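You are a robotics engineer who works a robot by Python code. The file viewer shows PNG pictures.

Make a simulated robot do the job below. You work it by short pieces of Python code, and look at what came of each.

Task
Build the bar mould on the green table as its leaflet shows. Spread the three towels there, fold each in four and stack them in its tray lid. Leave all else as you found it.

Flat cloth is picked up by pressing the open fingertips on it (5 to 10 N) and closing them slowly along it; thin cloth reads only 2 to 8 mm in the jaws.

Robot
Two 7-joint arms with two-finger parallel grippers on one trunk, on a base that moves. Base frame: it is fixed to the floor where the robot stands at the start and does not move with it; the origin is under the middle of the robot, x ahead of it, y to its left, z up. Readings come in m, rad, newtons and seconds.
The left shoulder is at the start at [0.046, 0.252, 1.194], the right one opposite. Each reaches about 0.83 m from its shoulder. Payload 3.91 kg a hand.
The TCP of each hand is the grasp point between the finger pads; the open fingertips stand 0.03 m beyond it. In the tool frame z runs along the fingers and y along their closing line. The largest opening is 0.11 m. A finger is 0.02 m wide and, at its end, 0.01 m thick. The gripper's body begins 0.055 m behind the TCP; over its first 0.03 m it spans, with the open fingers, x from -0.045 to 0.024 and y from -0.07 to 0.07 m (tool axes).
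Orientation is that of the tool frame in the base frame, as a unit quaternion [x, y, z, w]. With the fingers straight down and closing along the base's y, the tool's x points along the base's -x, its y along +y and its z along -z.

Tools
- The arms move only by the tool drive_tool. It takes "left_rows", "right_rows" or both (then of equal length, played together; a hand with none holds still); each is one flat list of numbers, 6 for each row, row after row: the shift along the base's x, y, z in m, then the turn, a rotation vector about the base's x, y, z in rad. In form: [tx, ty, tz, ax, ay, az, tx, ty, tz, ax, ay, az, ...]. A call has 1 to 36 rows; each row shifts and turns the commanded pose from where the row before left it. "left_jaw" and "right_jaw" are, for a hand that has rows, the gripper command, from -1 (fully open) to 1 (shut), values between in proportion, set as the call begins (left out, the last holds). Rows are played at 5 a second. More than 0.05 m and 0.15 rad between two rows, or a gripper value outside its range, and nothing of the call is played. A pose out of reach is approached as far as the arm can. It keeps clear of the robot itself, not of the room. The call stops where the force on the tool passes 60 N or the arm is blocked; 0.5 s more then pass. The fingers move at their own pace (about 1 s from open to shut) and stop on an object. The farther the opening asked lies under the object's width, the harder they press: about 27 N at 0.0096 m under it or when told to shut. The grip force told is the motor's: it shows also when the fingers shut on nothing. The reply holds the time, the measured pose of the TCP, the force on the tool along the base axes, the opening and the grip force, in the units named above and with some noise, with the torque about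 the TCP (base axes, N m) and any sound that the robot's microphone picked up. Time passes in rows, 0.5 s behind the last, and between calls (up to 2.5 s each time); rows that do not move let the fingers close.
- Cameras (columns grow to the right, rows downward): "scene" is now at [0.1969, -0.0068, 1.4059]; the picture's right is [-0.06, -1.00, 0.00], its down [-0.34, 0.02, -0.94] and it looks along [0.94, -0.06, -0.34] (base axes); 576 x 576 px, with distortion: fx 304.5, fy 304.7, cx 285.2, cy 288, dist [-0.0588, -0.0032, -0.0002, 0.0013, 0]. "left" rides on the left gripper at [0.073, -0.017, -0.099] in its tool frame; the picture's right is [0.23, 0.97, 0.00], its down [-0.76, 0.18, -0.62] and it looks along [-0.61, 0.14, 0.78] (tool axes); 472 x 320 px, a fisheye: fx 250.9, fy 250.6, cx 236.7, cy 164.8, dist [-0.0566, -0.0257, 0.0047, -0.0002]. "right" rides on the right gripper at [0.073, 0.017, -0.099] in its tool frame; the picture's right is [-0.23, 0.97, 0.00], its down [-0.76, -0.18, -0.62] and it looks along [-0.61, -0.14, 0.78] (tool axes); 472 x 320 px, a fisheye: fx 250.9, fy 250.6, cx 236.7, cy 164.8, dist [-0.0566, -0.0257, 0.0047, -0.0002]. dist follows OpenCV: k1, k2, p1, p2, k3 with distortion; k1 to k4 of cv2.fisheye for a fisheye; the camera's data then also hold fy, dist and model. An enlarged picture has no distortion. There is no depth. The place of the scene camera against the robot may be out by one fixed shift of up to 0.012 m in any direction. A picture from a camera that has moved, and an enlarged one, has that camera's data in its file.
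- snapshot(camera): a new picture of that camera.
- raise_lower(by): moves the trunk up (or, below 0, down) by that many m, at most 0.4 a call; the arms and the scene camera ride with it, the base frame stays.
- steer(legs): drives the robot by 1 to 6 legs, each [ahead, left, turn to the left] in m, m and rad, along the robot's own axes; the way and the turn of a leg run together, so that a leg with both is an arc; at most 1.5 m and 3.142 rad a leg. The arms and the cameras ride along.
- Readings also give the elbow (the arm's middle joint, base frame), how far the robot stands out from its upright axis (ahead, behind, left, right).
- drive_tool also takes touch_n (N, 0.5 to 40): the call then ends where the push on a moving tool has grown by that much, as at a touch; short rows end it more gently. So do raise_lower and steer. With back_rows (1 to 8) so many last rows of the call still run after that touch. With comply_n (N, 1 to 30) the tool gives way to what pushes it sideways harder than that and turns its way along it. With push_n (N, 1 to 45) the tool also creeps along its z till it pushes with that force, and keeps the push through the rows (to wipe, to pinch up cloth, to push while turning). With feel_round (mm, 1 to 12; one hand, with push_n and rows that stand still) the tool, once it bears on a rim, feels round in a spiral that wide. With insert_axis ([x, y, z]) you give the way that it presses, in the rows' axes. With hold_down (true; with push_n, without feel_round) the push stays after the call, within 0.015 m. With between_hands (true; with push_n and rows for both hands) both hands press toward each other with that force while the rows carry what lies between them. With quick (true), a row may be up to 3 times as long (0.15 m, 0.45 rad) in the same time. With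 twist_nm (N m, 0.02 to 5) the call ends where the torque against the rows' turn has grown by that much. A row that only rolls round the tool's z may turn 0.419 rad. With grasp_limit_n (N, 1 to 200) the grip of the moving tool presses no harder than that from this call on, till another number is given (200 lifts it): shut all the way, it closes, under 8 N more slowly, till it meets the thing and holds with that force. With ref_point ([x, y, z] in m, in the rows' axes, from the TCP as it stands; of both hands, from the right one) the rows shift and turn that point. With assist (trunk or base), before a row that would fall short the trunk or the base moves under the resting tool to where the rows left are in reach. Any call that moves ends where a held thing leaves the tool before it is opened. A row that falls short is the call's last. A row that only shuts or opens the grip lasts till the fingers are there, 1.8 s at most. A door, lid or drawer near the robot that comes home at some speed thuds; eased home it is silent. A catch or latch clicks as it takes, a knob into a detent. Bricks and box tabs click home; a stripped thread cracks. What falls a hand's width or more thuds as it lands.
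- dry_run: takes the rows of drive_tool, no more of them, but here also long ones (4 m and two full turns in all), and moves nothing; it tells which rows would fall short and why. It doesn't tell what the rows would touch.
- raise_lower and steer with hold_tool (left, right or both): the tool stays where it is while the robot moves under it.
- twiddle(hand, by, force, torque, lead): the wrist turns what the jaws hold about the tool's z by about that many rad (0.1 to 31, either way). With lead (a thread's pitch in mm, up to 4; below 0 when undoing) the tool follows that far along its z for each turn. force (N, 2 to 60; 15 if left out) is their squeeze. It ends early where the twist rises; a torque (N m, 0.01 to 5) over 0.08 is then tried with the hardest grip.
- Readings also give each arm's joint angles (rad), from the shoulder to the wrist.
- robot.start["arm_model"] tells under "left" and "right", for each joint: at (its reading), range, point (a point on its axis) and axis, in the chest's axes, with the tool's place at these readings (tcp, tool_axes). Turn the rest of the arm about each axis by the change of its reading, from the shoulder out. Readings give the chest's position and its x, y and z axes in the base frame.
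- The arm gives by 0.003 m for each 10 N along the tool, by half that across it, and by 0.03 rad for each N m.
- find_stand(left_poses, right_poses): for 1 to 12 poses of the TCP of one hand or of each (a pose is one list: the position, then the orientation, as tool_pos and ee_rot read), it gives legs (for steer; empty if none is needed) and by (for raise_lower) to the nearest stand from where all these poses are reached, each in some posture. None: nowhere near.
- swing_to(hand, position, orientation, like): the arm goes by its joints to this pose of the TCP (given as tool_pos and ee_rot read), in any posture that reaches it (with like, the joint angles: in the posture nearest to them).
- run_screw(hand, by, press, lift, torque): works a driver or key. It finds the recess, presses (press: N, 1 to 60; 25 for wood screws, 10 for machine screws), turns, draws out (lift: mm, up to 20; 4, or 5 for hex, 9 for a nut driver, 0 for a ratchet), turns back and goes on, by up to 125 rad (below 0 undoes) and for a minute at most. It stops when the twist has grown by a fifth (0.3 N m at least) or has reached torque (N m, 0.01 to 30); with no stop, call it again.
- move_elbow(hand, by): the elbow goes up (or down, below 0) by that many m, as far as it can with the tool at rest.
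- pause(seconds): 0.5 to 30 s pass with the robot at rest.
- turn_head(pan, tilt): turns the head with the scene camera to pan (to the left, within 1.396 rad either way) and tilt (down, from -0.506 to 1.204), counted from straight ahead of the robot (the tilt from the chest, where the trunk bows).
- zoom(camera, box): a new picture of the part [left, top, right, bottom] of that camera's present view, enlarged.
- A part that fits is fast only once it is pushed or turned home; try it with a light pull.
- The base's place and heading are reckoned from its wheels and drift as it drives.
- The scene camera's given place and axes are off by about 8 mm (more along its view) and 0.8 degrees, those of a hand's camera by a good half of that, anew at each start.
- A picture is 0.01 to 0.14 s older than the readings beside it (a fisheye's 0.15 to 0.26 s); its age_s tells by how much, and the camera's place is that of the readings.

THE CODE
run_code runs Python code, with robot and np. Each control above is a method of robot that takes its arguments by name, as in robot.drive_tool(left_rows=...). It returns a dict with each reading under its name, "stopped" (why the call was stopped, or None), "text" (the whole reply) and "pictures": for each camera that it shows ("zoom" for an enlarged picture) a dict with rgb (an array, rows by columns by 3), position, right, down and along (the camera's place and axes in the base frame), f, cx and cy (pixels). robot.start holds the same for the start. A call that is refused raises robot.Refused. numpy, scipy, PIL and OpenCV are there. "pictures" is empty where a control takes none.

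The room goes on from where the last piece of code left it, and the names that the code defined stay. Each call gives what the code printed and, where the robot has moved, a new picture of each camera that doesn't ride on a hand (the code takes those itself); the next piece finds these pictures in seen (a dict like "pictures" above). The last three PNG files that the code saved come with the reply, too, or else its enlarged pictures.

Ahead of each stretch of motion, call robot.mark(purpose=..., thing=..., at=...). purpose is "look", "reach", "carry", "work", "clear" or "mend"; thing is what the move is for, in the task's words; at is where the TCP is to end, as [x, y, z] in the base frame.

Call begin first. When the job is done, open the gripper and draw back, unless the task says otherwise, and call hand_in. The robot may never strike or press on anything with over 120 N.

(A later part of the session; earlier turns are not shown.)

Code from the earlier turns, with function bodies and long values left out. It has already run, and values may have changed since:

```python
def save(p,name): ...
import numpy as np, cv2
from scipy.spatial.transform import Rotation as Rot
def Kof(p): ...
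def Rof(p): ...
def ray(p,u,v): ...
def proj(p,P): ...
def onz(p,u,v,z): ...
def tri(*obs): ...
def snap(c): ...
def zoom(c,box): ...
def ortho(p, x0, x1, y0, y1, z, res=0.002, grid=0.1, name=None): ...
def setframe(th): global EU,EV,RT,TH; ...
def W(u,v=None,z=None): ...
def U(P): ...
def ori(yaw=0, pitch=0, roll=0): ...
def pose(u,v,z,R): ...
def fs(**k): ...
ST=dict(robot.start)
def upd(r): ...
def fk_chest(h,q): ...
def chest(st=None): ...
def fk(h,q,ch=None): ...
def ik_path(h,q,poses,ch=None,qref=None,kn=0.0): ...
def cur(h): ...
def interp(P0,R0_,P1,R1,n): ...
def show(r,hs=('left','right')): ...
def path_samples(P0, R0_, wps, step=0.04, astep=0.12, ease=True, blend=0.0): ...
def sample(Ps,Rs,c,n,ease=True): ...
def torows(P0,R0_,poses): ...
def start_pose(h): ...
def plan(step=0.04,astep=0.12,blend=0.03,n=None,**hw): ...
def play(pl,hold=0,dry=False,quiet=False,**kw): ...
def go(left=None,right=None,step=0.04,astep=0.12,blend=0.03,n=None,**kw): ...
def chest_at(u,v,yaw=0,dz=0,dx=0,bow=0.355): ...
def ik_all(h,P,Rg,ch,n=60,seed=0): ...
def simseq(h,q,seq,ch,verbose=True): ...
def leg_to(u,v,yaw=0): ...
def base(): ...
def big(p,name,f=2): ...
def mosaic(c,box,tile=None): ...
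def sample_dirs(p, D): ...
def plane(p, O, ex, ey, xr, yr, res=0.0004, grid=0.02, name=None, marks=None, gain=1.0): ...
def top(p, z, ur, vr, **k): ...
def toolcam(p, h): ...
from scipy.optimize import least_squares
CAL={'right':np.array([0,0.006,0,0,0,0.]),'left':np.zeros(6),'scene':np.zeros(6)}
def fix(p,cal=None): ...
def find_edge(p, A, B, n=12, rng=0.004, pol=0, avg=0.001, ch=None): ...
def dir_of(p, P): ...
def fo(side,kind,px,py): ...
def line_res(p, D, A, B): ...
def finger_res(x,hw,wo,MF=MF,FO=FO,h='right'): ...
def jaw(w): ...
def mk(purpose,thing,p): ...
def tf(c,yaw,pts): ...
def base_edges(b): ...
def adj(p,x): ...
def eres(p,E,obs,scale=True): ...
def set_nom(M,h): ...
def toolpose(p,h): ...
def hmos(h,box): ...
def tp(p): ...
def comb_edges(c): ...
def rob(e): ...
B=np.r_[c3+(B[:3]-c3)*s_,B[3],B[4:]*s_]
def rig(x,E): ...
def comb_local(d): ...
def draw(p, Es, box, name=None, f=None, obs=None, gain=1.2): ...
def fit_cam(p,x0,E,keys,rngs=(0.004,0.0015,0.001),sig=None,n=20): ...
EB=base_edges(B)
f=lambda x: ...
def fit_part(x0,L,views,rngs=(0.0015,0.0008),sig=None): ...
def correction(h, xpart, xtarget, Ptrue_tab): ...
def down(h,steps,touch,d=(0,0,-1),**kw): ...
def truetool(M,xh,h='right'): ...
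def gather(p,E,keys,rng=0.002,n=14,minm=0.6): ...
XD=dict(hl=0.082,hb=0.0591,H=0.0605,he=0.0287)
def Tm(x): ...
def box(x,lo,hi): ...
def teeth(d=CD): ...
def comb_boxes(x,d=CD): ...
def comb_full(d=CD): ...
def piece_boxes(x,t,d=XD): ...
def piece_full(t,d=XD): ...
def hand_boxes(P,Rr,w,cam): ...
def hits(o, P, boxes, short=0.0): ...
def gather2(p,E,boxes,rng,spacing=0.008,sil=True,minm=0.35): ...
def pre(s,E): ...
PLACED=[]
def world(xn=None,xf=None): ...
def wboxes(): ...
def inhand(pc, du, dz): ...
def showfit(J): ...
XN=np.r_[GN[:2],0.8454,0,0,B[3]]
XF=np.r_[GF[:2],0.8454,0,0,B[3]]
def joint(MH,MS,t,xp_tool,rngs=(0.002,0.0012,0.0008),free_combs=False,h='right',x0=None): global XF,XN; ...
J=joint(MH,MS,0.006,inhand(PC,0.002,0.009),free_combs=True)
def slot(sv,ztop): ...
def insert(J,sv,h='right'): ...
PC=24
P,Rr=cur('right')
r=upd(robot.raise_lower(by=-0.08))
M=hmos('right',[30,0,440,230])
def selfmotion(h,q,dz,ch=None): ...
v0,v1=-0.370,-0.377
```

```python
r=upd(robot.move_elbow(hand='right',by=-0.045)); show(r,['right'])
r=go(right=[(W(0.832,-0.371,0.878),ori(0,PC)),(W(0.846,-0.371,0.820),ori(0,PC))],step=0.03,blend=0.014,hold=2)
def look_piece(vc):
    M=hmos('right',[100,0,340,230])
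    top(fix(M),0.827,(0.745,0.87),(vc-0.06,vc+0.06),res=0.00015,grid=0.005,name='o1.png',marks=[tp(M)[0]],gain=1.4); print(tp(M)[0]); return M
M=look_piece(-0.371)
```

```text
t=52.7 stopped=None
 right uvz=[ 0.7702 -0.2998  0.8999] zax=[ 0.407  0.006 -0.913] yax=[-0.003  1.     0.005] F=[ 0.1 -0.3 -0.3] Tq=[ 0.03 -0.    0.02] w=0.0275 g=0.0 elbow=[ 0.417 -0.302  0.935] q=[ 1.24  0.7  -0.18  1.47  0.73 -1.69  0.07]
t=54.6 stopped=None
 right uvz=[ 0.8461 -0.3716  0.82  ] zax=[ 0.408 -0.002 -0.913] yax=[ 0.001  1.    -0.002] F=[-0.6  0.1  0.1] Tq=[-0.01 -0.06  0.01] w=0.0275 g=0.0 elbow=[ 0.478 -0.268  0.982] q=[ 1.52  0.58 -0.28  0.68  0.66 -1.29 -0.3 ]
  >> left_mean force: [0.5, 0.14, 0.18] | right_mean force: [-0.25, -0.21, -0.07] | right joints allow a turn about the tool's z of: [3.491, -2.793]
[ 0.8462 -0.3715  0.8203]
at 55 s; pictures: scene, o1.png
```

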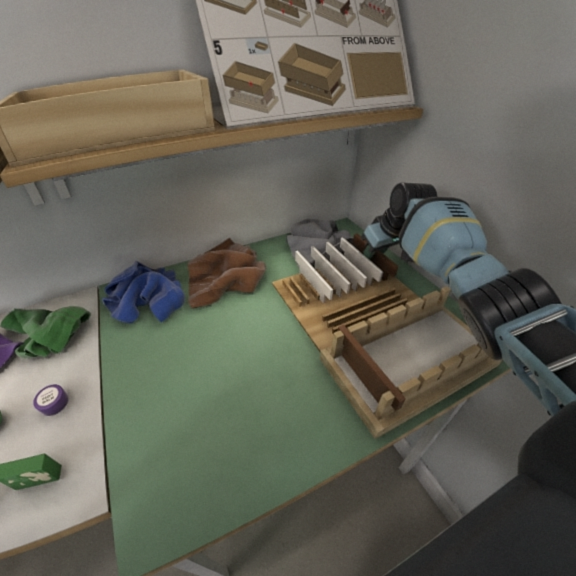

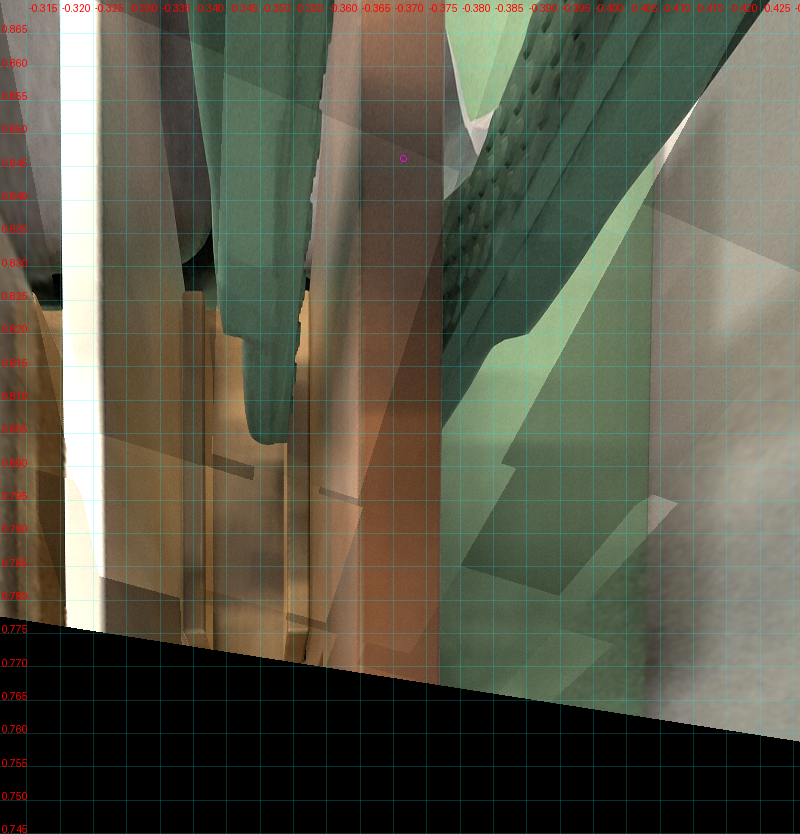

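```python
def register_scene(MS,rngs=(0.003,0.0015,0.001),extra=[]):
    F=fix(MS); x=np.zeros(6); PL={k:v for k,v in EB.items() if k in('pl','pr')}
    E={**world(),**PL}
    for i,(xp,t) in enumerate(PLACED): E.update(pre('Q%d'%i,rig(xp,piece_full(t))))
    bx=wboxes()+extra
    for h in ('left','right'): bx=bx+hand_boxes(*cur(h),ST[h+'_gripper_width'],'scene')
    for rg in rngs:
        ob=gather2(adj(F,x),{k:v for k,v in E.items() if k not in PL},bx,rg)+gather2(adj(F,x),PL,bx,rg,sil=False)
        x=least_squares(lambda z:np.r_[rob(eres(adj(F,z),E,ob)/0.0003),z/np.array([0.003]*3+[0.004]*3)],x,x_scale=0.001).x
    G=adj(F,x); print('scene shift',(x*1000).round(1),len(ob),np.median(np.abs(eres(G,E,ob))).round(5))
    Rm=Rof(MS); CAL['scene']=np.r_[Rm.T@(G['position']-MS['position']),Rm.T@Rot.from_matrix(Rof(G)@Rm.T).as_rotvec()]
    ks={k for k,_ in ob}; draw(G,[{k:E[k] for k in ks}],None,'o3.png',obs=ob)
    return G
MS=mosaic('scene',[310,280,515,445]); G=register_scene(MS); print(CAL['scene']*1000)
def grip_carry(shift,thing,sv,pc,du=0.0,dv=0.001):
    P,Rr=cur('right')
    go(right=[(P+W(shift),Rr)],n=1,hold=1,right_jaw=1,quiet=True); print('width',ST['right_gripper_width'])
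    s=slot(sv,0.845); mk('carry',thing,(s[0],s[1],0.837))
    P=U(cur('right')[0])
    return go(right=[(W(P[0],P[1],0.912),ori(0,pc)),(W(s[0]+du,s[1]+dv,0.905),ori(0,pc))],step=0.035,blend=0.012,hold=2)
r=grip_carry((0,0.0005,0),'second end board into the right wide slots',-0.1193,PC,dv=0.003); print(ST['stands out'])
MH=hmos('right',[30,0,440,230]); MS=mosaic('scene',[310,250,530,445]); big(MH,'r.png')
save(zoom('scene',[380,230,540,390]),'z1.png')
```

```text
scene shift [ 1.7 -2.  -0.7  3.3 -1.3 -1.5] 197 0.0002
[ 9.9548  4.4121  2.4694 -5.7102 -7.6457 12.6521]
width 0.0115
t=58.6 stopped=None
 right uvz=[ 0.5728 -0.375   0.9048] zax=[ 0.401 -0.004 -0.916] yax=[ 0.005  1.    -0.002] F=[ 0.1 -0.2 -0.7] Tq=[0.02 0.01 0.02] w=0.0115 g=26.8 elbow=[ 0.228 -0.372  0.926] q=[ 0.4   0.96  0.54  2.01  1.06 -1.73  0.08]
  >> left_mean force: [0.39, 0.27, 0.24] | right_mean force: [-0.24, -0.05, -0.74] | right joints allow a turn about the tool's z of: [3.142, -3.142]
[0.44, 0.3, 0.63, 0.61]
at 59 s; pictures: scene, o3.png, r.png, z1.png
```

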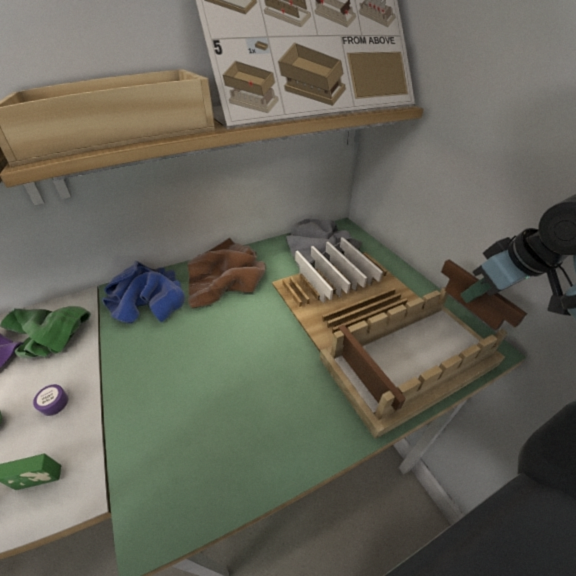

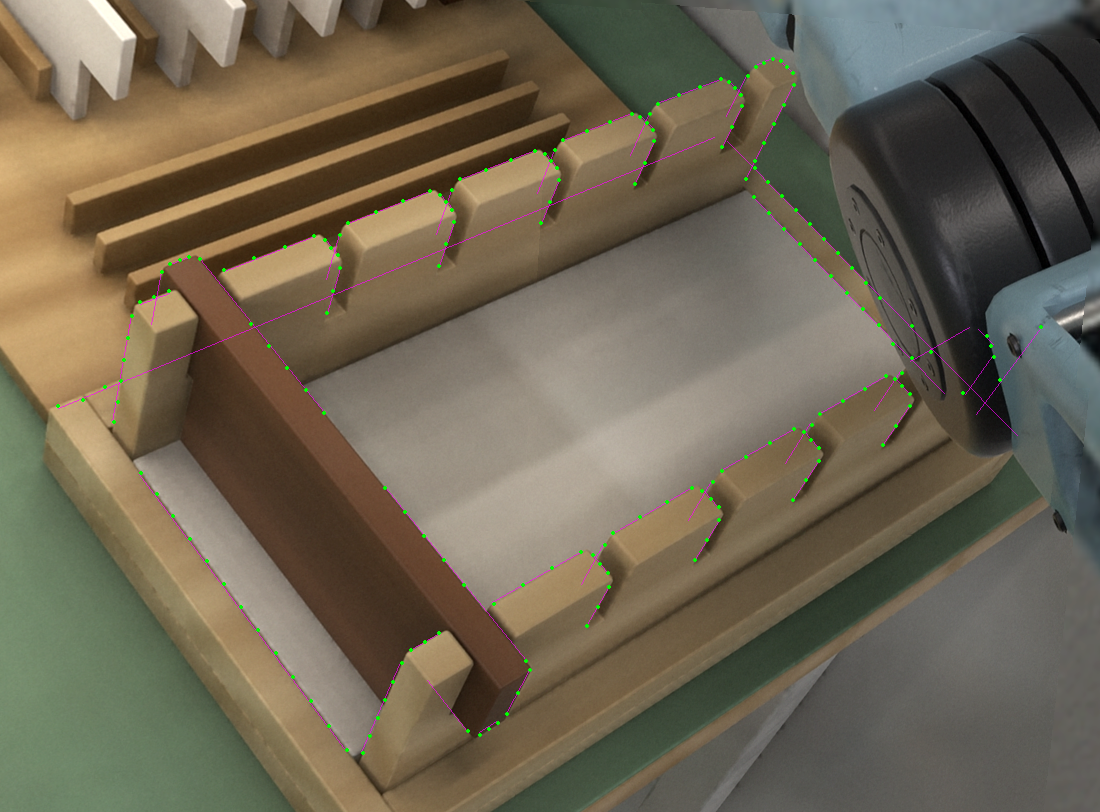

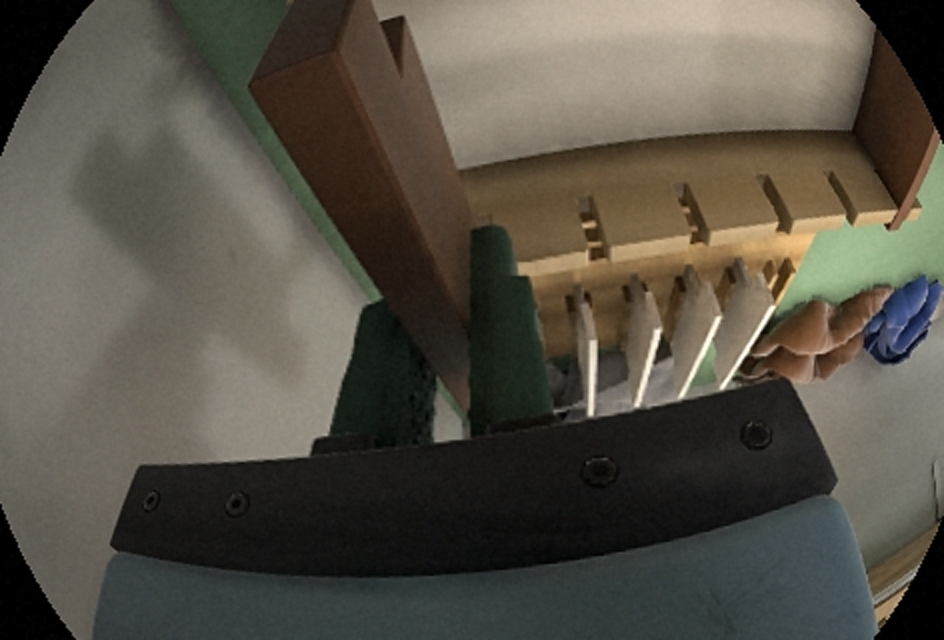

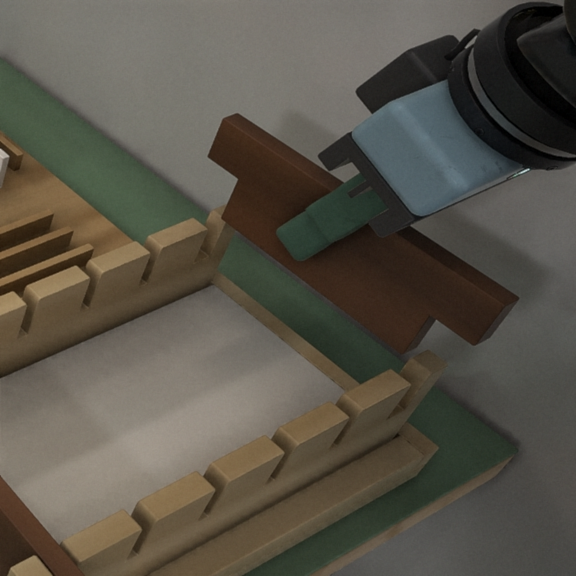

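```python
J=joint(MH,MS,0.006,inhand(PC,0.002,0.009),free_combs=True,rngs=(0.003,0.002,0.0012,0.0008)); showfit(J)
```

```text
coarse [-4.  -3.5  0.5] 1.72 0.58
hand [-1.6 -3.7  0.9 -0.5 10.1  0.5] scene [-0.1  0.7  0.6 -0.2 -0.8  1.8] in hand [ -1.1   0.1   0.9  -5.4 -19.5   2.9]
XN [ 0.5068 -0.2593  0.8439  0.0013  0.002   0.0032] XF [ 0.6408 -0.2589  0.8441  0.0016  0.0027  0.0001]
piece [ 0.5719 -0.3782  0.9146 -0.0106 -0.0049 -0.0033]
obs [(19, 126), (43, 230)] med [np.float64(7e-05), np.float64(0.0001)]
at 59 s; pictures: o1.png, o2.png
```

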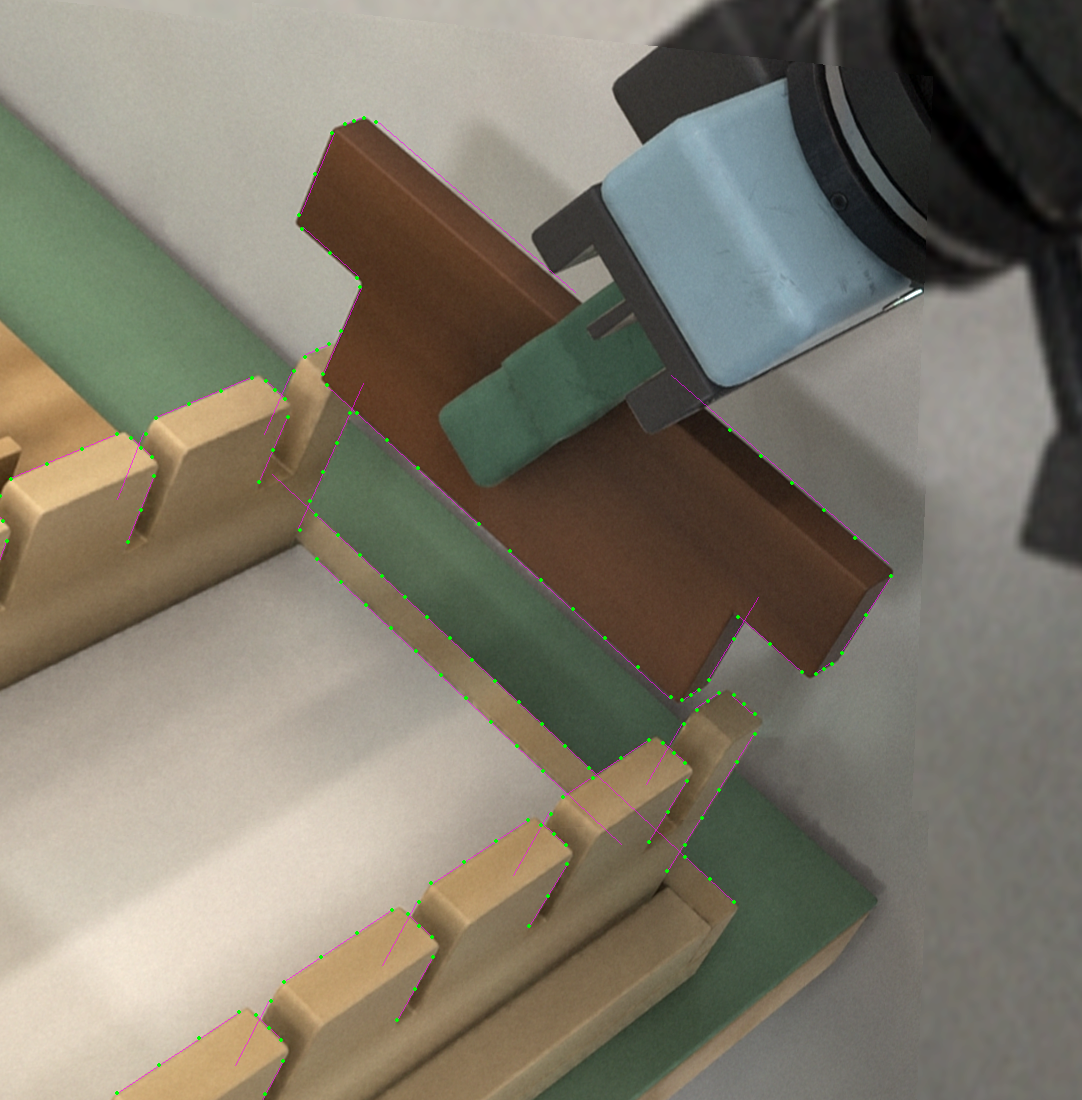

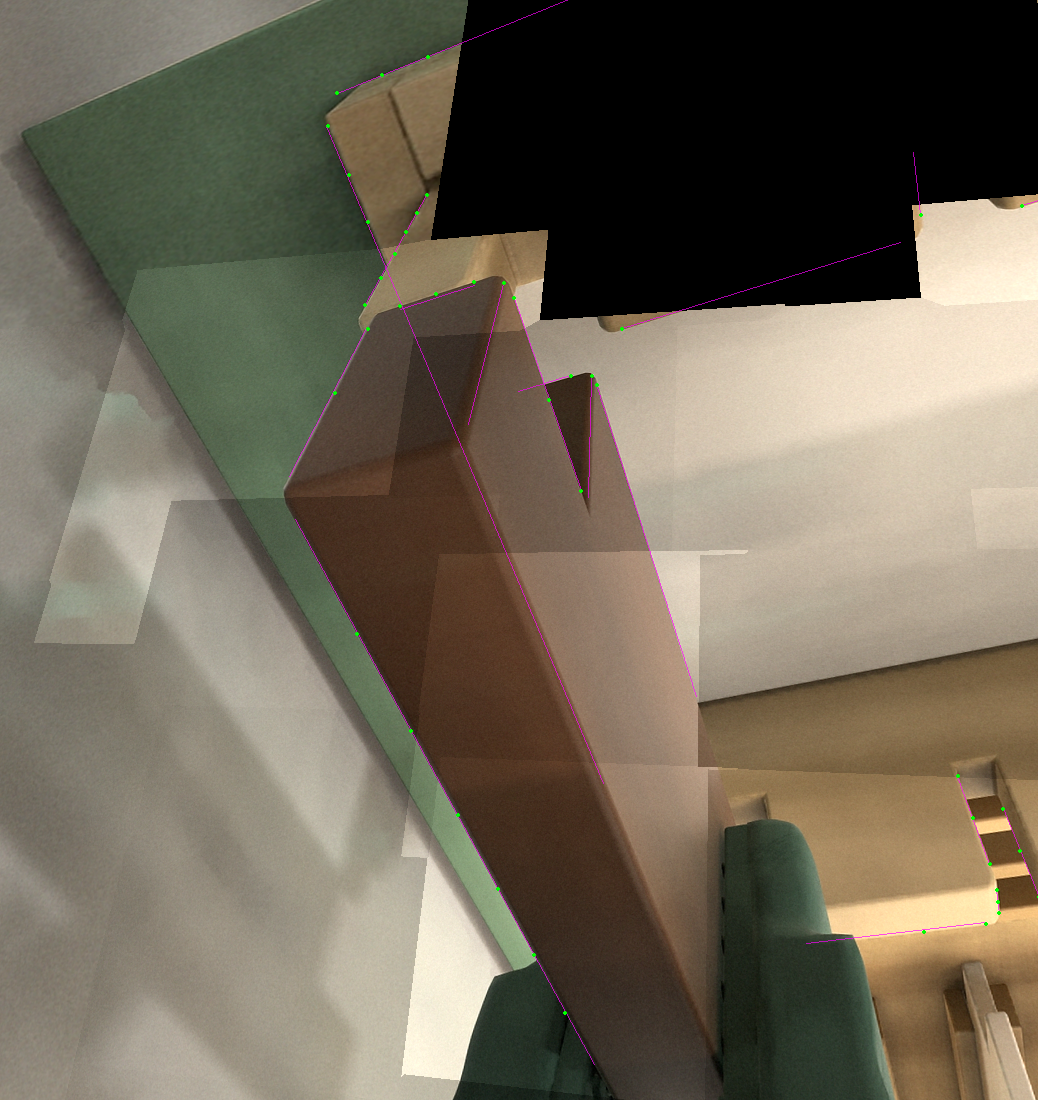

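```python
_g2=gather2
def gather2(p,E,boxes,rng,**k):
    o=U(p['position']); drop=set()
    if o[0]<B[0]-B[4]+0.003: drop.add('on')
    if o[1]>B[1]+B[5]-0.003: drop.add('ol')
    return _g2(p,{a:b for a,b in E.items() if a not in drop},boxes,rng,**k)
XN=np.array([0.5052,-0.2591,0.8446,0,0,0.002]); XF=np.array([0.6384,-0.2589,0.8446,0,0,0.001])
J=joint(MH,MS,0.006,inhand(PC,0.001,0.010),free_combs=True,rngs=(0.003,0.002,0.0015,0.001)); showfit(J)
```

```text
coarse [-4.5 -3.5  0.5] 1.68 0.58
hand [-3.5 -3.6  1.  -0.9 13.8 -0.7] scene [-0.9  1.   0.5 -0.8  1.6  0.8] in hand [ -0.1   0.   -0.1  -5.4 -20.3   2.8]
XN [ 0.5046 -0.2593  0.8439  0.0005  0.005   0.0022] XF [ 0.6386 -0.2591  0.8437  0.0004  0.0055 -0.001 ]
piece [ 0.5698 -0.3783  0.9144 -0.011  -0.002  -0.0045]
obs [(19, 113), (44, 234)] med [np.float64(8e-05), np.float64(0.0001)]
at 59 s; pictures: o1.png, o2.png
```

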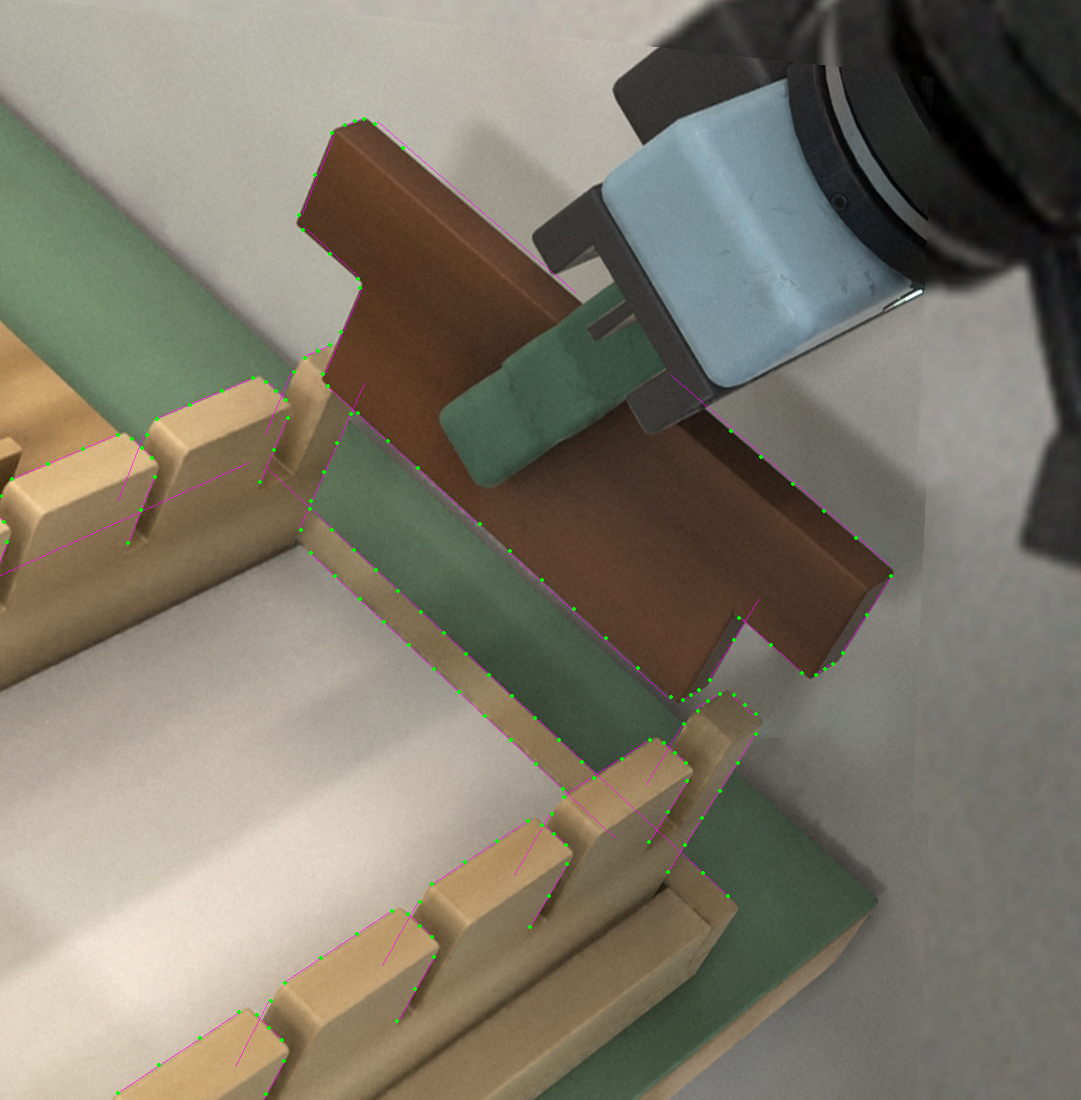

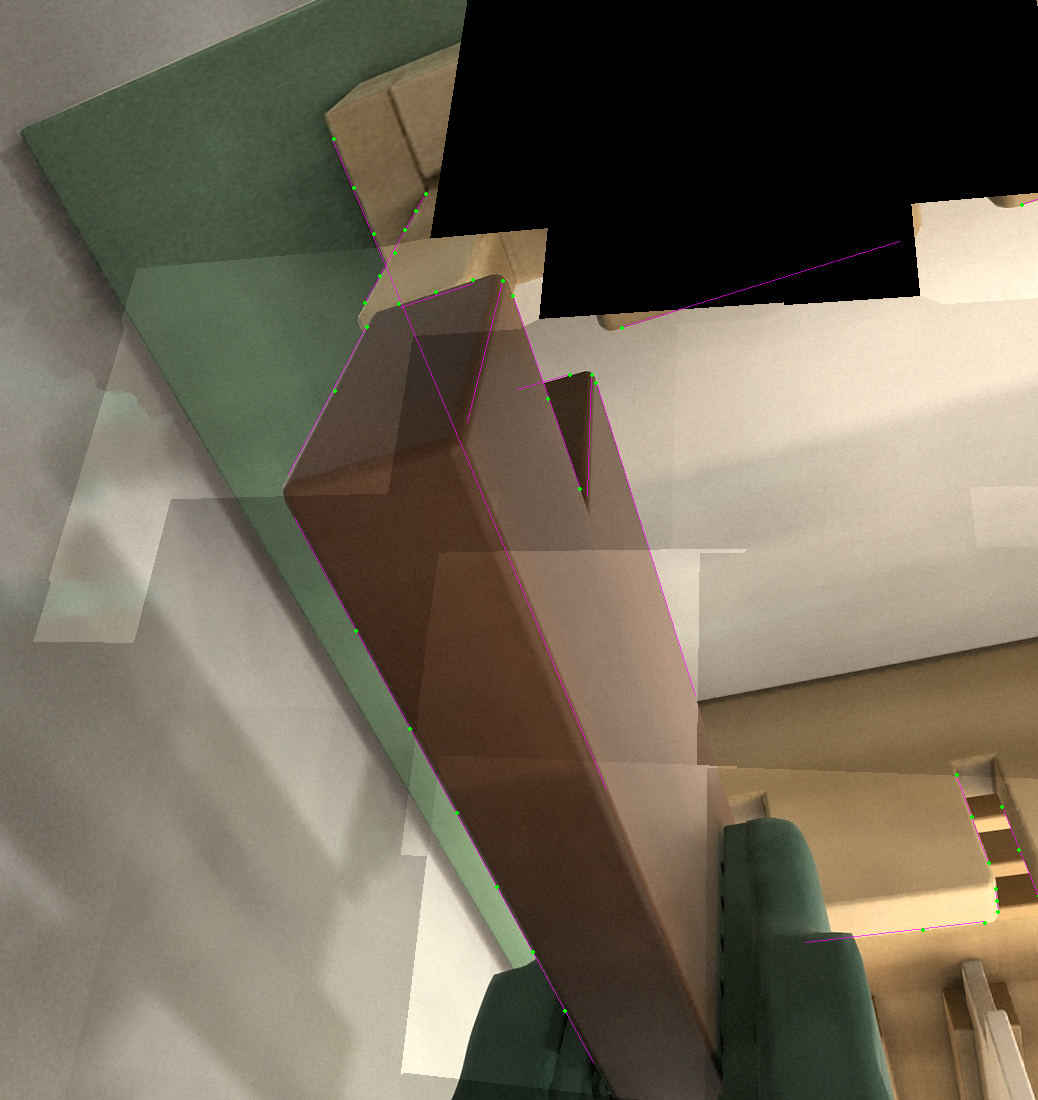

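```python
r=insert(J,-0.1193)
save(zoom('scene',[380,240,540,400]),'z1.png')
```

```text
target [ 0.5717 -0.3785  0.9075  0.      0.      0.0015]
corr mm [ 1.9 -0.1 -6.9] mrad [11.  2.  6.]
t=63.2 stopped=stopped in row 18 (right hand): the force on the tool changed by as much as was asked; the commanded pose now lies on the row's line, as far along as the tool got
 right uvz=[ 0.575  -0.3756  0.8362] zax=[ 0.403  0.009 -0.915] yax=[-0.001  1.     0.009] F=[-0.2 -0.1  0. ] Tq=[-0.01 -0.1   0.01] w=0.0115 g=27.0 elbow=[ 0.211 -0.354  0.9  ] q=[ 0.33  0.87  0.48  1.95  0.97 -1.58  0.  ]
  >> right joints allow a turn about the tool's z of: [3.491, -3.142] | stopped in row 18 (right hand): the force on the tool changed by as much as was asked; the commanded pose now lies on the row's line, as far along as the tool got
piece top now 0.8454
at 63 s; pictures: scene, z1.png
```

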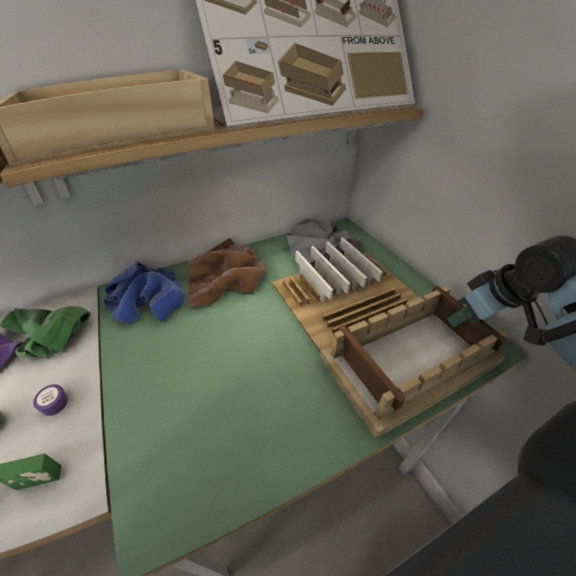

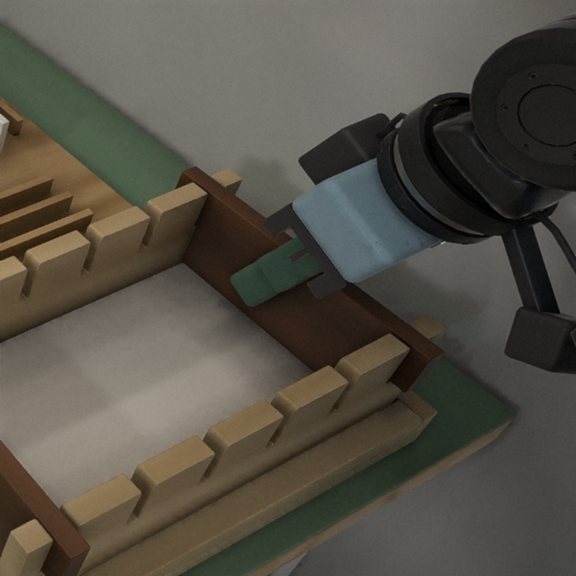

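```python
PLACED.append((slot(-0.1193,0.845),0.006))
seq=[]
for nm,v0,v1,pc in (('4',-0.3245,-0.326,21),('3',-0.278,-0.279,20),('2',-0.232,-0.233,18),('1',-0.186,-0.186,18)):
    seq+=[('pick'+nm,(0.845,v0,0.82),ori(0,pc)),('up',(0.845,v0,0.905),ori(0,pc)),('over',(0.574,v1,0.905),ori(0,pc)),('place',(0.574,v1,0.836),ori(0,pc)),('rise',(0.574,v1,0.89),ori(0,pc))]
q=simseq('right',ST['right_joint angles'],[('rise',(0.575,-0.375,0.89),ori(0,24))]+seq,chest())
def release_reach(prev,thing,v0,pc,w=0.022):
    P,Rr=cur('right'); p=U(P); mk('clear',prev,(p[0],p[1],0.89))
    go(right=[(P,Rr)],n=1,right_jaw=jaw(max(w,ST['right_gripper_width']+0.012)),quiet=True)
    mk('reach',thing,(0.846,v0,0.820))
    return go(right=[(W(p[0],p[1],0.892),Rr),(W(0.834,v0,0.885),ori(0,pc)),(W(0.846,v0,0.820),ori(0,pc))],step=0.04,blend=0.014,hold=2)
PC=21
r=release_reach('second end board','first divider of the bar mould',-0.3245,PC)
M=look_piece(-0.3245)
```

```text
rise           [ 0.38  0.94  0.52  2.    1.04 -1.68  0.06] elbow [ 0.22 -0.37  0.92] min v -0.37 err 0.000 marg 0.32
pick4          [ 1.49  0.57 -0.38  0.82  0.69 -1.38 -0.15] elbow [ 0.48 -0.26  0.97] min v -0.37 err 0.000 marg 0.35
up             [ 1.6   0.6  -0.38  0.91  0.69 -1.55 -0.11] elbow [ 0.48 -0.27  1.  ] min v -0.27 err 0.000 marg 0.45
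over           [ 0.48  0.96  0.4   2.11  1.06 -1.79  0.24] elbow [ 0.24 -0.37  0.93] min v -0.37 err 0.000 marg 0.22
place          [ 0.37  0.87  0.36  2.07  0.93 -1.65  0.17] elbow [ 0.22 -0.35  0.9 ] min v -0.37 err 0.000 marg 0.26
rise           [ 0.45  0.94  0.4   2.11  1.03 -1.76  0.22] elbow [ 0.24 -0.37  0.92] min v -0.37 err 0.000 marg 0.24
pick3          [ 1.45  0.53 -0.4   0.95  0.66 -1.44 -0.03] elbow [ 0.48 -0.25  0.96] min v -0.37 err 0.000 marg 0.27
up             [ 1.57  0.56 -0.4   1.02  0.68 -1.61  0.  ] elbow [ 0.49 -0.26  0.99] min v -0.26 err 0.000 marg 0.40
over           [ 0.58  0.93  0.27  2.21  1.02 -1.86  0.37] elbow [ 0.26 -0.36  0.92] min v -0.36 err 0.000 marg 0.15
place          [ 0.43  0.85  0.24  2.16  0.88 -1.7   0.3 ] elbow [ 0.23 -0.35  0.89] min v -0.36 err 0.000 marg 0.20
rise           [ 0.54  0.91  0.27  2.2   0.99 -1.83  0.35] elbow [ 0.26 -0.36  0.91] min v -0.36 err 0.000 marg 0.18
pick2          [ 1.45  0.48 -0.44  1.01  0.63 -1.5   0.07] elbow [ 0.48 -0.23  0.95] min v -0.36 err 0.000 marg 0.20
up             [ 1.57  0.5  -0.43  1.07  0.65 -1.67  0.09] elbow [ 0.5  -0.24  0.98] min v -0.24 err 0.000 marg 0.33
over           [ 0.71  0.86  0.11  2.27  0.98 -1.98  0.49] elbow [ 0.29 -0.35  0.9 ] min v -0.35 err 0.000 marg 0.03
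place          [ 0.54  0.81  0.09  2.23  0.83 -1.8   0.41] elbow [ 0.26 -0.33  0.88] min v -0.34 err 0.000 marg 0.09
rise           [ 0.67  0.85  0.11  2.27  0.94 -1.94  0.47] elbow [ 0.29 -0.34  0.9 ] min v -0.34 err 0.000 marg 0.06
pick1          [ 1.43  0.42 -0.46  1.08  0.59 -1.53  0.16] elbow [ 0.49 -0.22  0.94] min v -0.34 err 0.000 marg 0.08
up             [ 1.55  0.44 -0.44  1.14  0.62 -1.71  0.17] elbow [ 0.5  -0.22  0.97] min v -0.22 err 0.000 marg 0.30
over           [ 0.82  0.86 -0.08  2.33  0.97 -1.99  0.66] elbow [ 0.32 -0.34  0.91] min v -0.34 err 0.000 marg 0.02
place          [ 0.63  0.84 -0.11  2.29  0.81 -1.8   0.59] elbow [ 0.28 -0.34  0.89] min v -0.34 err 0.000 marg 0.08
rise           [ 0.78  0.86 -0.08  2.33  0.94 -1.95  0.64] elbow [ 0.31 -0.34  0.9 ] min v -0.34 err 0.000 marg 0.06
t=66.5 stopped=None
 right uvz=[ 0.8454 -0.3243  0.8197] zax=[ 0.356  0.003 -0.935] yax=[0.    1.    0.004] F=[-0.   0.1  0.1] Tq=[-0.02  0.    0.  ] w=0.0237 g=0.1 elbow=[ 0.477 -0.262  0.972] q=[ 1.5   0.57 -0.39  0.82  0.7  -1.37 -0.14]
  >> left_mean force: [0.27, 0.32, 0.37] | right_mean force: [0.05, -0.26, -0.47] | right joints allow a turn about the tool's z of: [3.665, -2.967]
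[ 0.8455 -0.3242  0.8198]
at 67 s; pictures: scene, o1.png
```

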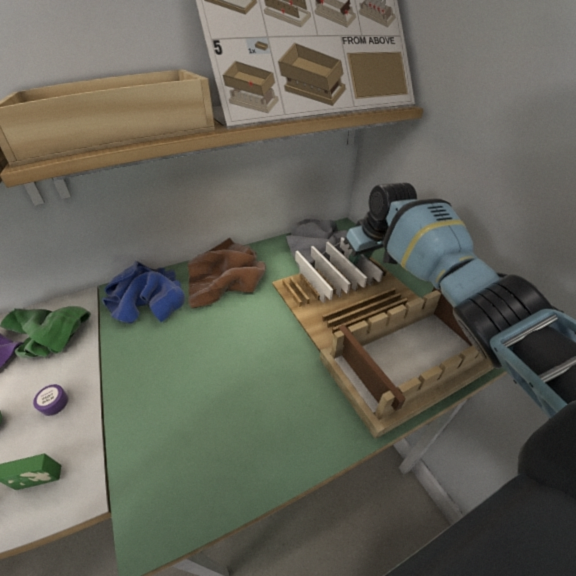

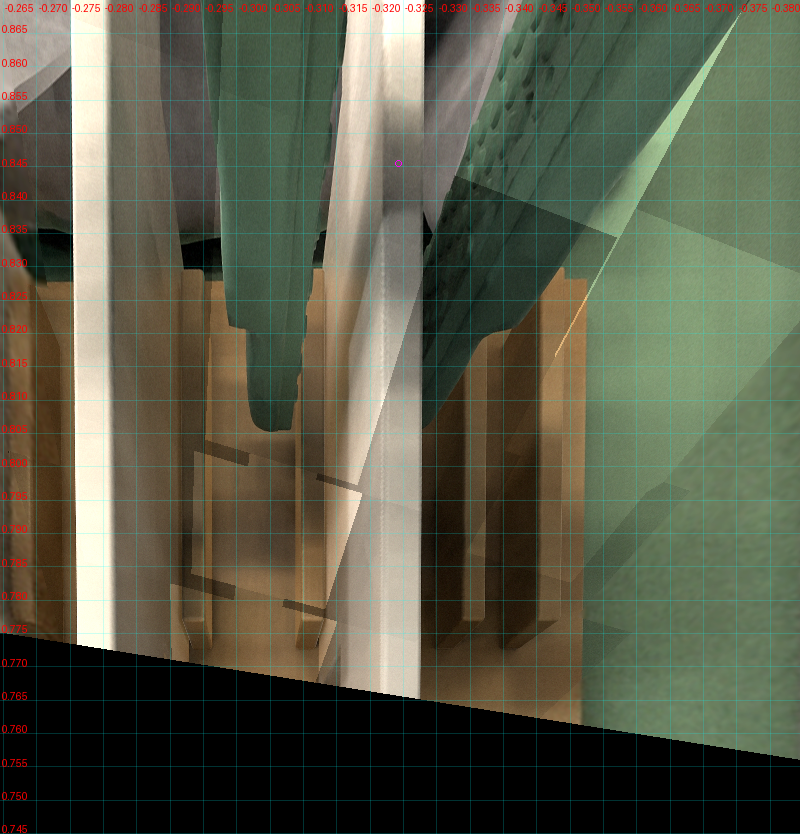

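```python
r=grip_carry((0.0005,0,0),'first divider into its narrow slots',-0.0698,PC,du=0.0025,dv=0.003)
MH=hmos('right',[30,0,440,230]); MS=mosaic('scene',[310,250,530,445])
J=joint(MH,MS,0.003,inhand(PC,0.0,0.010),free_combs=False,rngs=(0.0025,0.0015,0.001)); showfit(J)
```

```text
width 0.0054
t=70.4 stopped=None
 right uvz=[ 0.5734 -0.3258  0.9046] zax=[ 0.356 -0.    -0.934] yax=[-0.003  1.    -0.001] F=[ 0.2 -0.4 -0.9] Tq=[0.04 0.01 0.03] w=0.0054 g=27.2 elbow=[ 0.237 -0.382  0.942] q=[ 0.43  1.02  0.4   2.11  1.09 -1.73  0.27]
  >> left_mean force: [0.34, 0.02, 0.14] | right_mean force: [-0.26, -0.11, -0.49] | right joints allow a turn about the tool's z of: [2.793, -3.316]
coarse [-4.  -3.5  0.5] 2.07 0.74
hand [-2.2 -1.5  0.4 -4.6 13.4 -6.4] scene [-0.5  0.7  0.4 -0.4  1.9  0.8] in hand [  0.5   0.6   1.  -10.3 -17.5   4.4]
XN [ 0.5046 -0.2594  0.8439  0.0004  0.0049  0.0021] XF [ 0.6385 -0.2593  0.8437  0.0004  0.0061 -0.0007]
piece [ 0.5712 -0.3274  0.9144 -0.018  -0.0051 -0.0011]
obs [(22, 117), (43, 177)] med [np.float64(9e-05), np.float64(0.00014)]
at 70 s; pictures: scene, o1.png, o2.png
```

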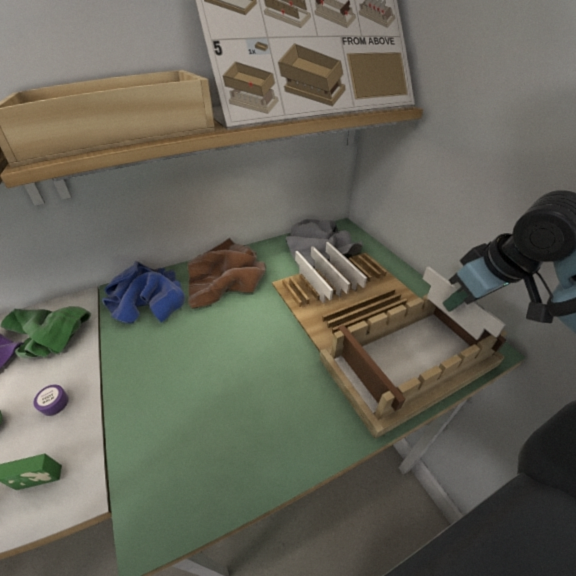

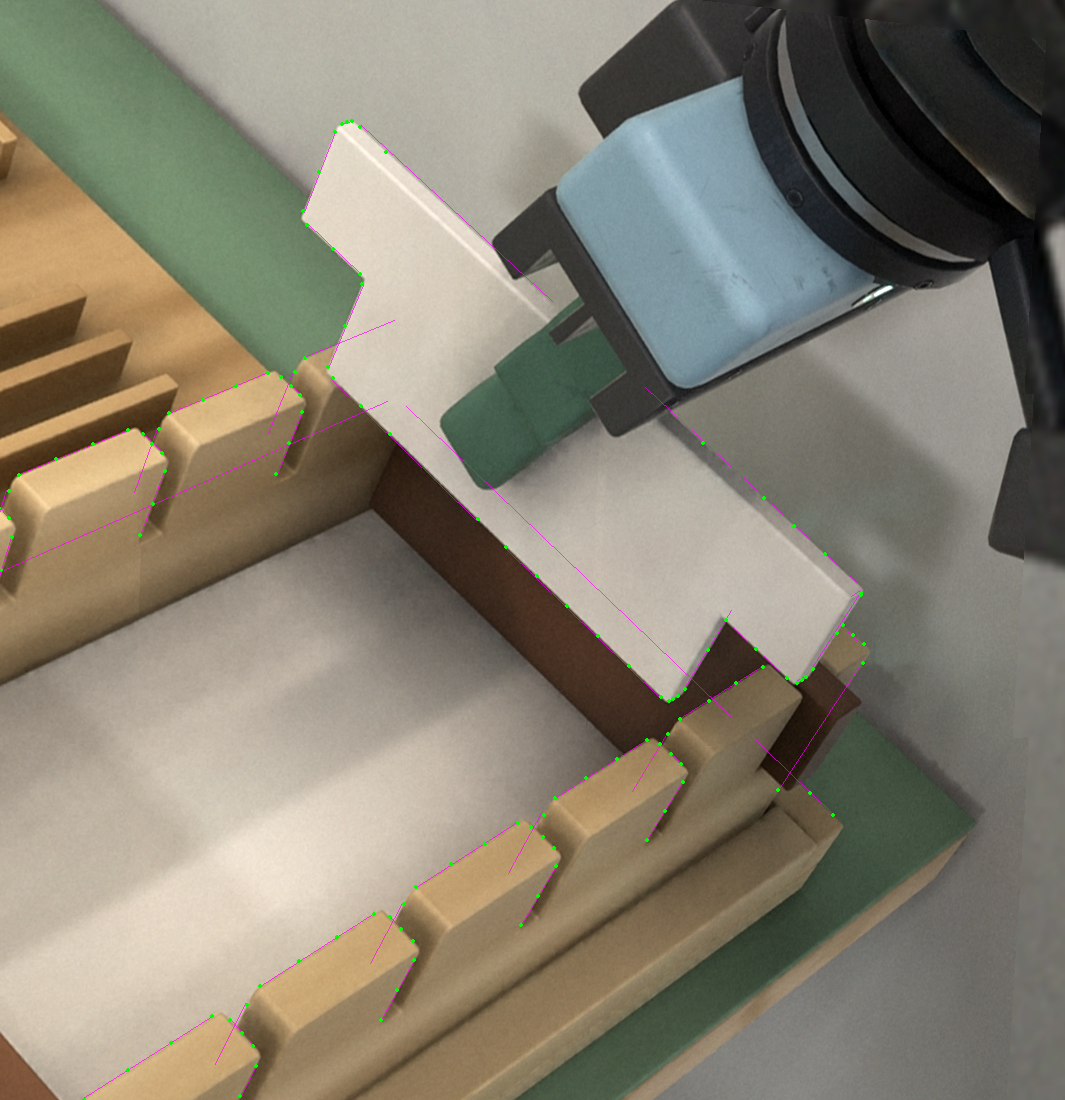

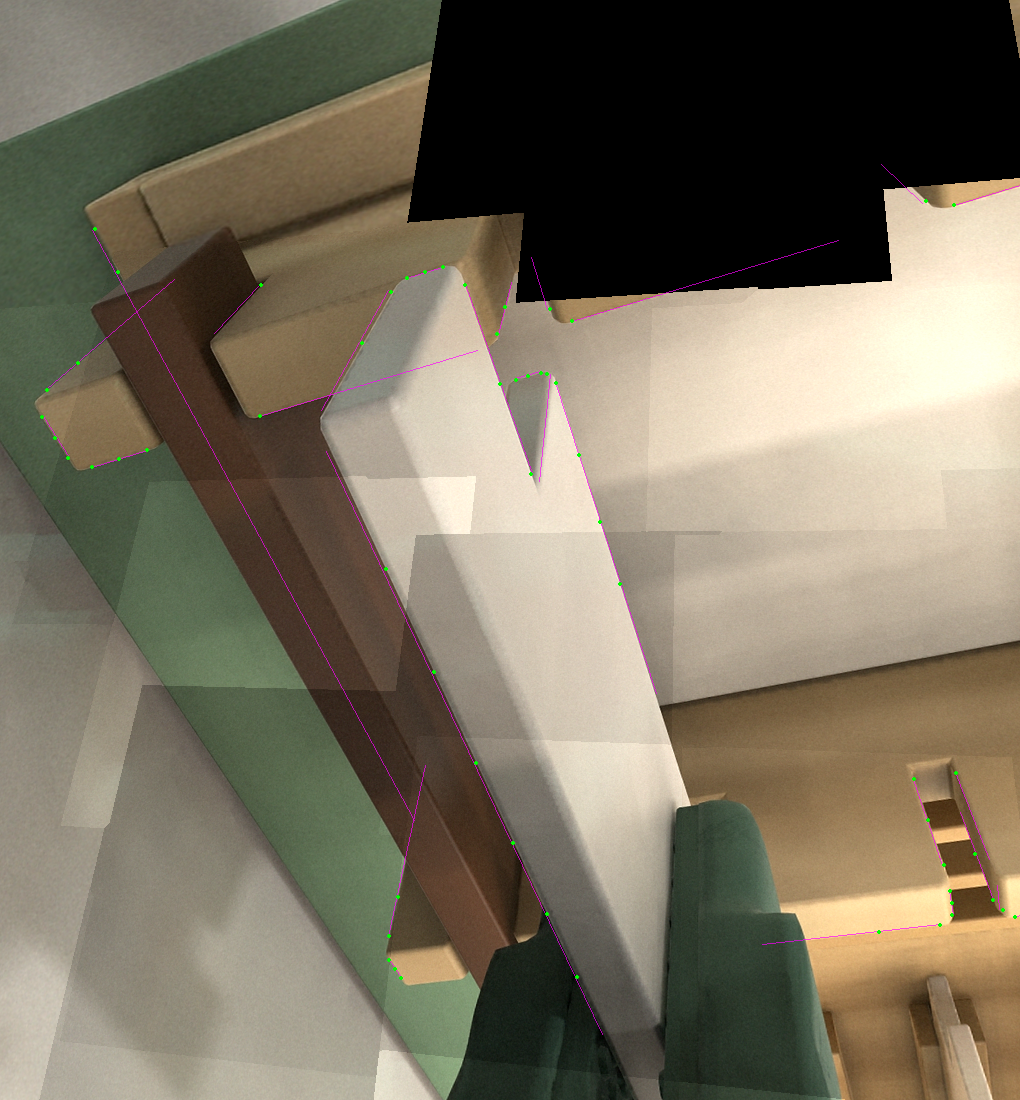

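```python
J=joint(MH,MS,0.0028,inhand(PC,0.0005,0.0105),free_combs=False,rngs=(0.0015,0.001),x0=J['z'][:6])
r=insert(J,-0.0698)
save(zoom('scene',[380,240,540,400]),'z1.png')
```

```text
hand [-2.3 -1.5  0.2 -4.7 12.7 -6.5] scene [-0.6  0.8  0.4 -0.4  2.   0.7] in hand [ -0.1   0.6   0.8  -7.5 -17.8   3.8]
XN [ 0.5046 -0.2594  0.8438  0.0003  0.0049  0.0021] XF [ 0.6385 -0.2594  0.8437  0.0004  0.0067 -0.0005]
piece [ 0.571  -0.3274  0.9146 -0.0152 -0.0061 -0.0018]
obs [(23, 118), (43, 178)] med [np.float64(8e-05), np.float64(0.00013)]
target [ 0.5716 -0.3292  0.9075  0.      0.      0.0006]
corr mm [ 0.5 -1.6 -7.1] mrad [15.2  6.1  2.3]
t=75.2 stopped=stopped in row 17 (right hand): the force on the tool changed by as much as was asked; the commanded pose now lies on the row's line, as far along as the tool got
 right uvz=[ 0.5743 -0.3267  0.836 ] zax=[ 0.353  0.011 -0.936] yax=[-0.001  1.     0.011] F=[0.1 0.7 0.5] Tq=[0.01 0.   0.04] w=0.0054 g=27.2 elbow=[ 0.217 -0.366  0.916] q=[ 0.33  0.94  0.34  2.06  0.98 -1.59  0.2 ]
  >> right joints allow a turn about the tool's z of: [3.142, -3.316] | stopped in row 17 (right hand): the force on the tool changed by as much as was asked; the commanded pose now lies on the row's line, as far along as the tool got
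piece top now 0.8459
at 75 s; pictures: scene, z1.png
```

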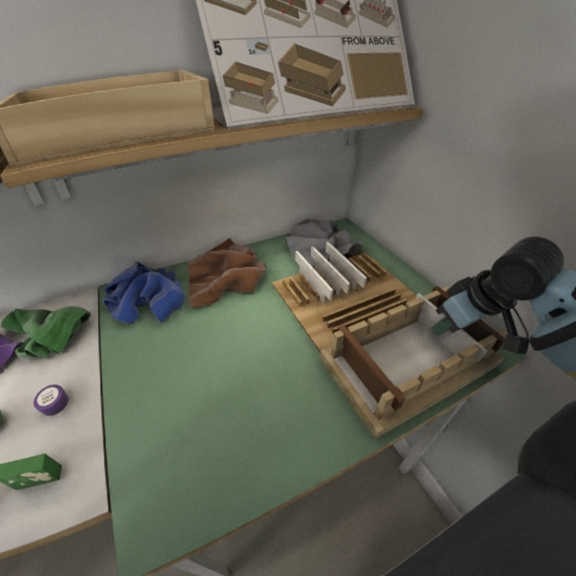

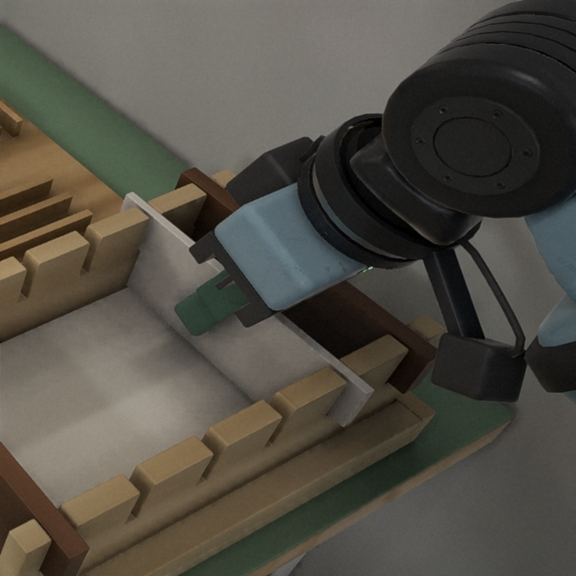

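```python
PLACED.append((slot(-0.0698,0.845),0.0028))
def centre_of(M,vc):
    # right top edge of the divider between the fingers -> its centre v
    F=fix(M); e=find_edge(F,(0.785,vc-0.003,0.827),(0.80,vc-0.003,0.827),n=6,rng=0.003)
    vs=[]
    for D,off,m in e:
        d=U(Rof(F)@D); o=U(F['position']); vs.append((o+d*(0.827-o[2])/d[2])[1])
    return float(np.median(vs))+0.003
PC=20
r=release_reach('first divider','second divider of the bar mould',-0.278,PC)
M=hmos('right',[130,0,290,160]); vc=centre_of(M,-0.278); dv=vc-tp(M)[0][1]; print('off centre',dv)
assert abs(dv)<0.003
r=grip_carry((0.0005,dv,0),'second divider into its narrow slots',-0.0233,PC,du=0.0025,dv=0.0025)
MH=hmos('right',[30,0,440,230]); MS=mosaic('scene',[310,250,530,445])
J=joint(MH,MS,0.0028,inhand(PC,0.0,0.0105),free_combs=False,rngs=(0.0025,0.0015,0.001)); showfit(J)
```

```text
t=78.4 stopped=None
 right uvz=[ 0.8458 -0.2782  0.8201] zax=[ 0.344  0.006 -0.939] yax=[-0.002  1.     0.005] F=[-0.2 -0.1  0.3] Tq=[-0.01 -0.01  0.01] w=0.0224 g=0.1 elbow=[ 0.475 -0.256  0.962] q=[ 1.46  0.56 -0.46  0.94  0.71 -1.41 -0.01]
  >> left_mean force: [0.3, -0.05, -0.1] | right_mean force: [0.04, -0.07, -0.07] | right joints allow a turn about the tool's z of: [3.665, -3.142]
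off centre -0.001021056664668396
width 0.0058
t=81.8 stopped=None
 right uvz=[ 0.5747 -0.2796  0.9052] zax=[ 0.341  0.    -0.94 ] yax=[0.003 1.    0.001] F=[ 0.1 -0.2 -0.5] Tq=[0.03 0.01 0.01] w=0.0054 g=27.3 elbow=[ 0.249 -0.393  0.967] q=[ 0.49  1.12  0.23  2.2   1.13 -1.68  0.47]
  >> left_mean force: [0.31, 0.31, 0.12] | right_mean force: [-0.5, -0.07, -0.51] | right joints allow a turn about the tool's z of: [2.618, -3.491]
coarse [-3.5 -2.5 -1. ] 2.34 0.74
hand [-2.7 -1.2 -0.4 -9.9  7.7 -1.1] scene [-0.7  0.5  0.3 -0.1  1.7  0.5] in hand [ -0.1   0.5   0.5  -6.1 -13.2   2. ]
XN [ 0.5047 -0.2594  0.8438  0.0004  0.0049  0.0019] XF [ 0.6385 -0.2595  0.8437  0.0004  0.007  -0.0005]
piece [ 0.5718 -0.2808  0.9153 -0.0162 -0.0054 -0.002 ]
obs [(23, 114), (40, 145)] med [np.float64(8e-05), np.float64(0.00014)]
at 82 s; pictures: scene, o1.png, o2.png
```

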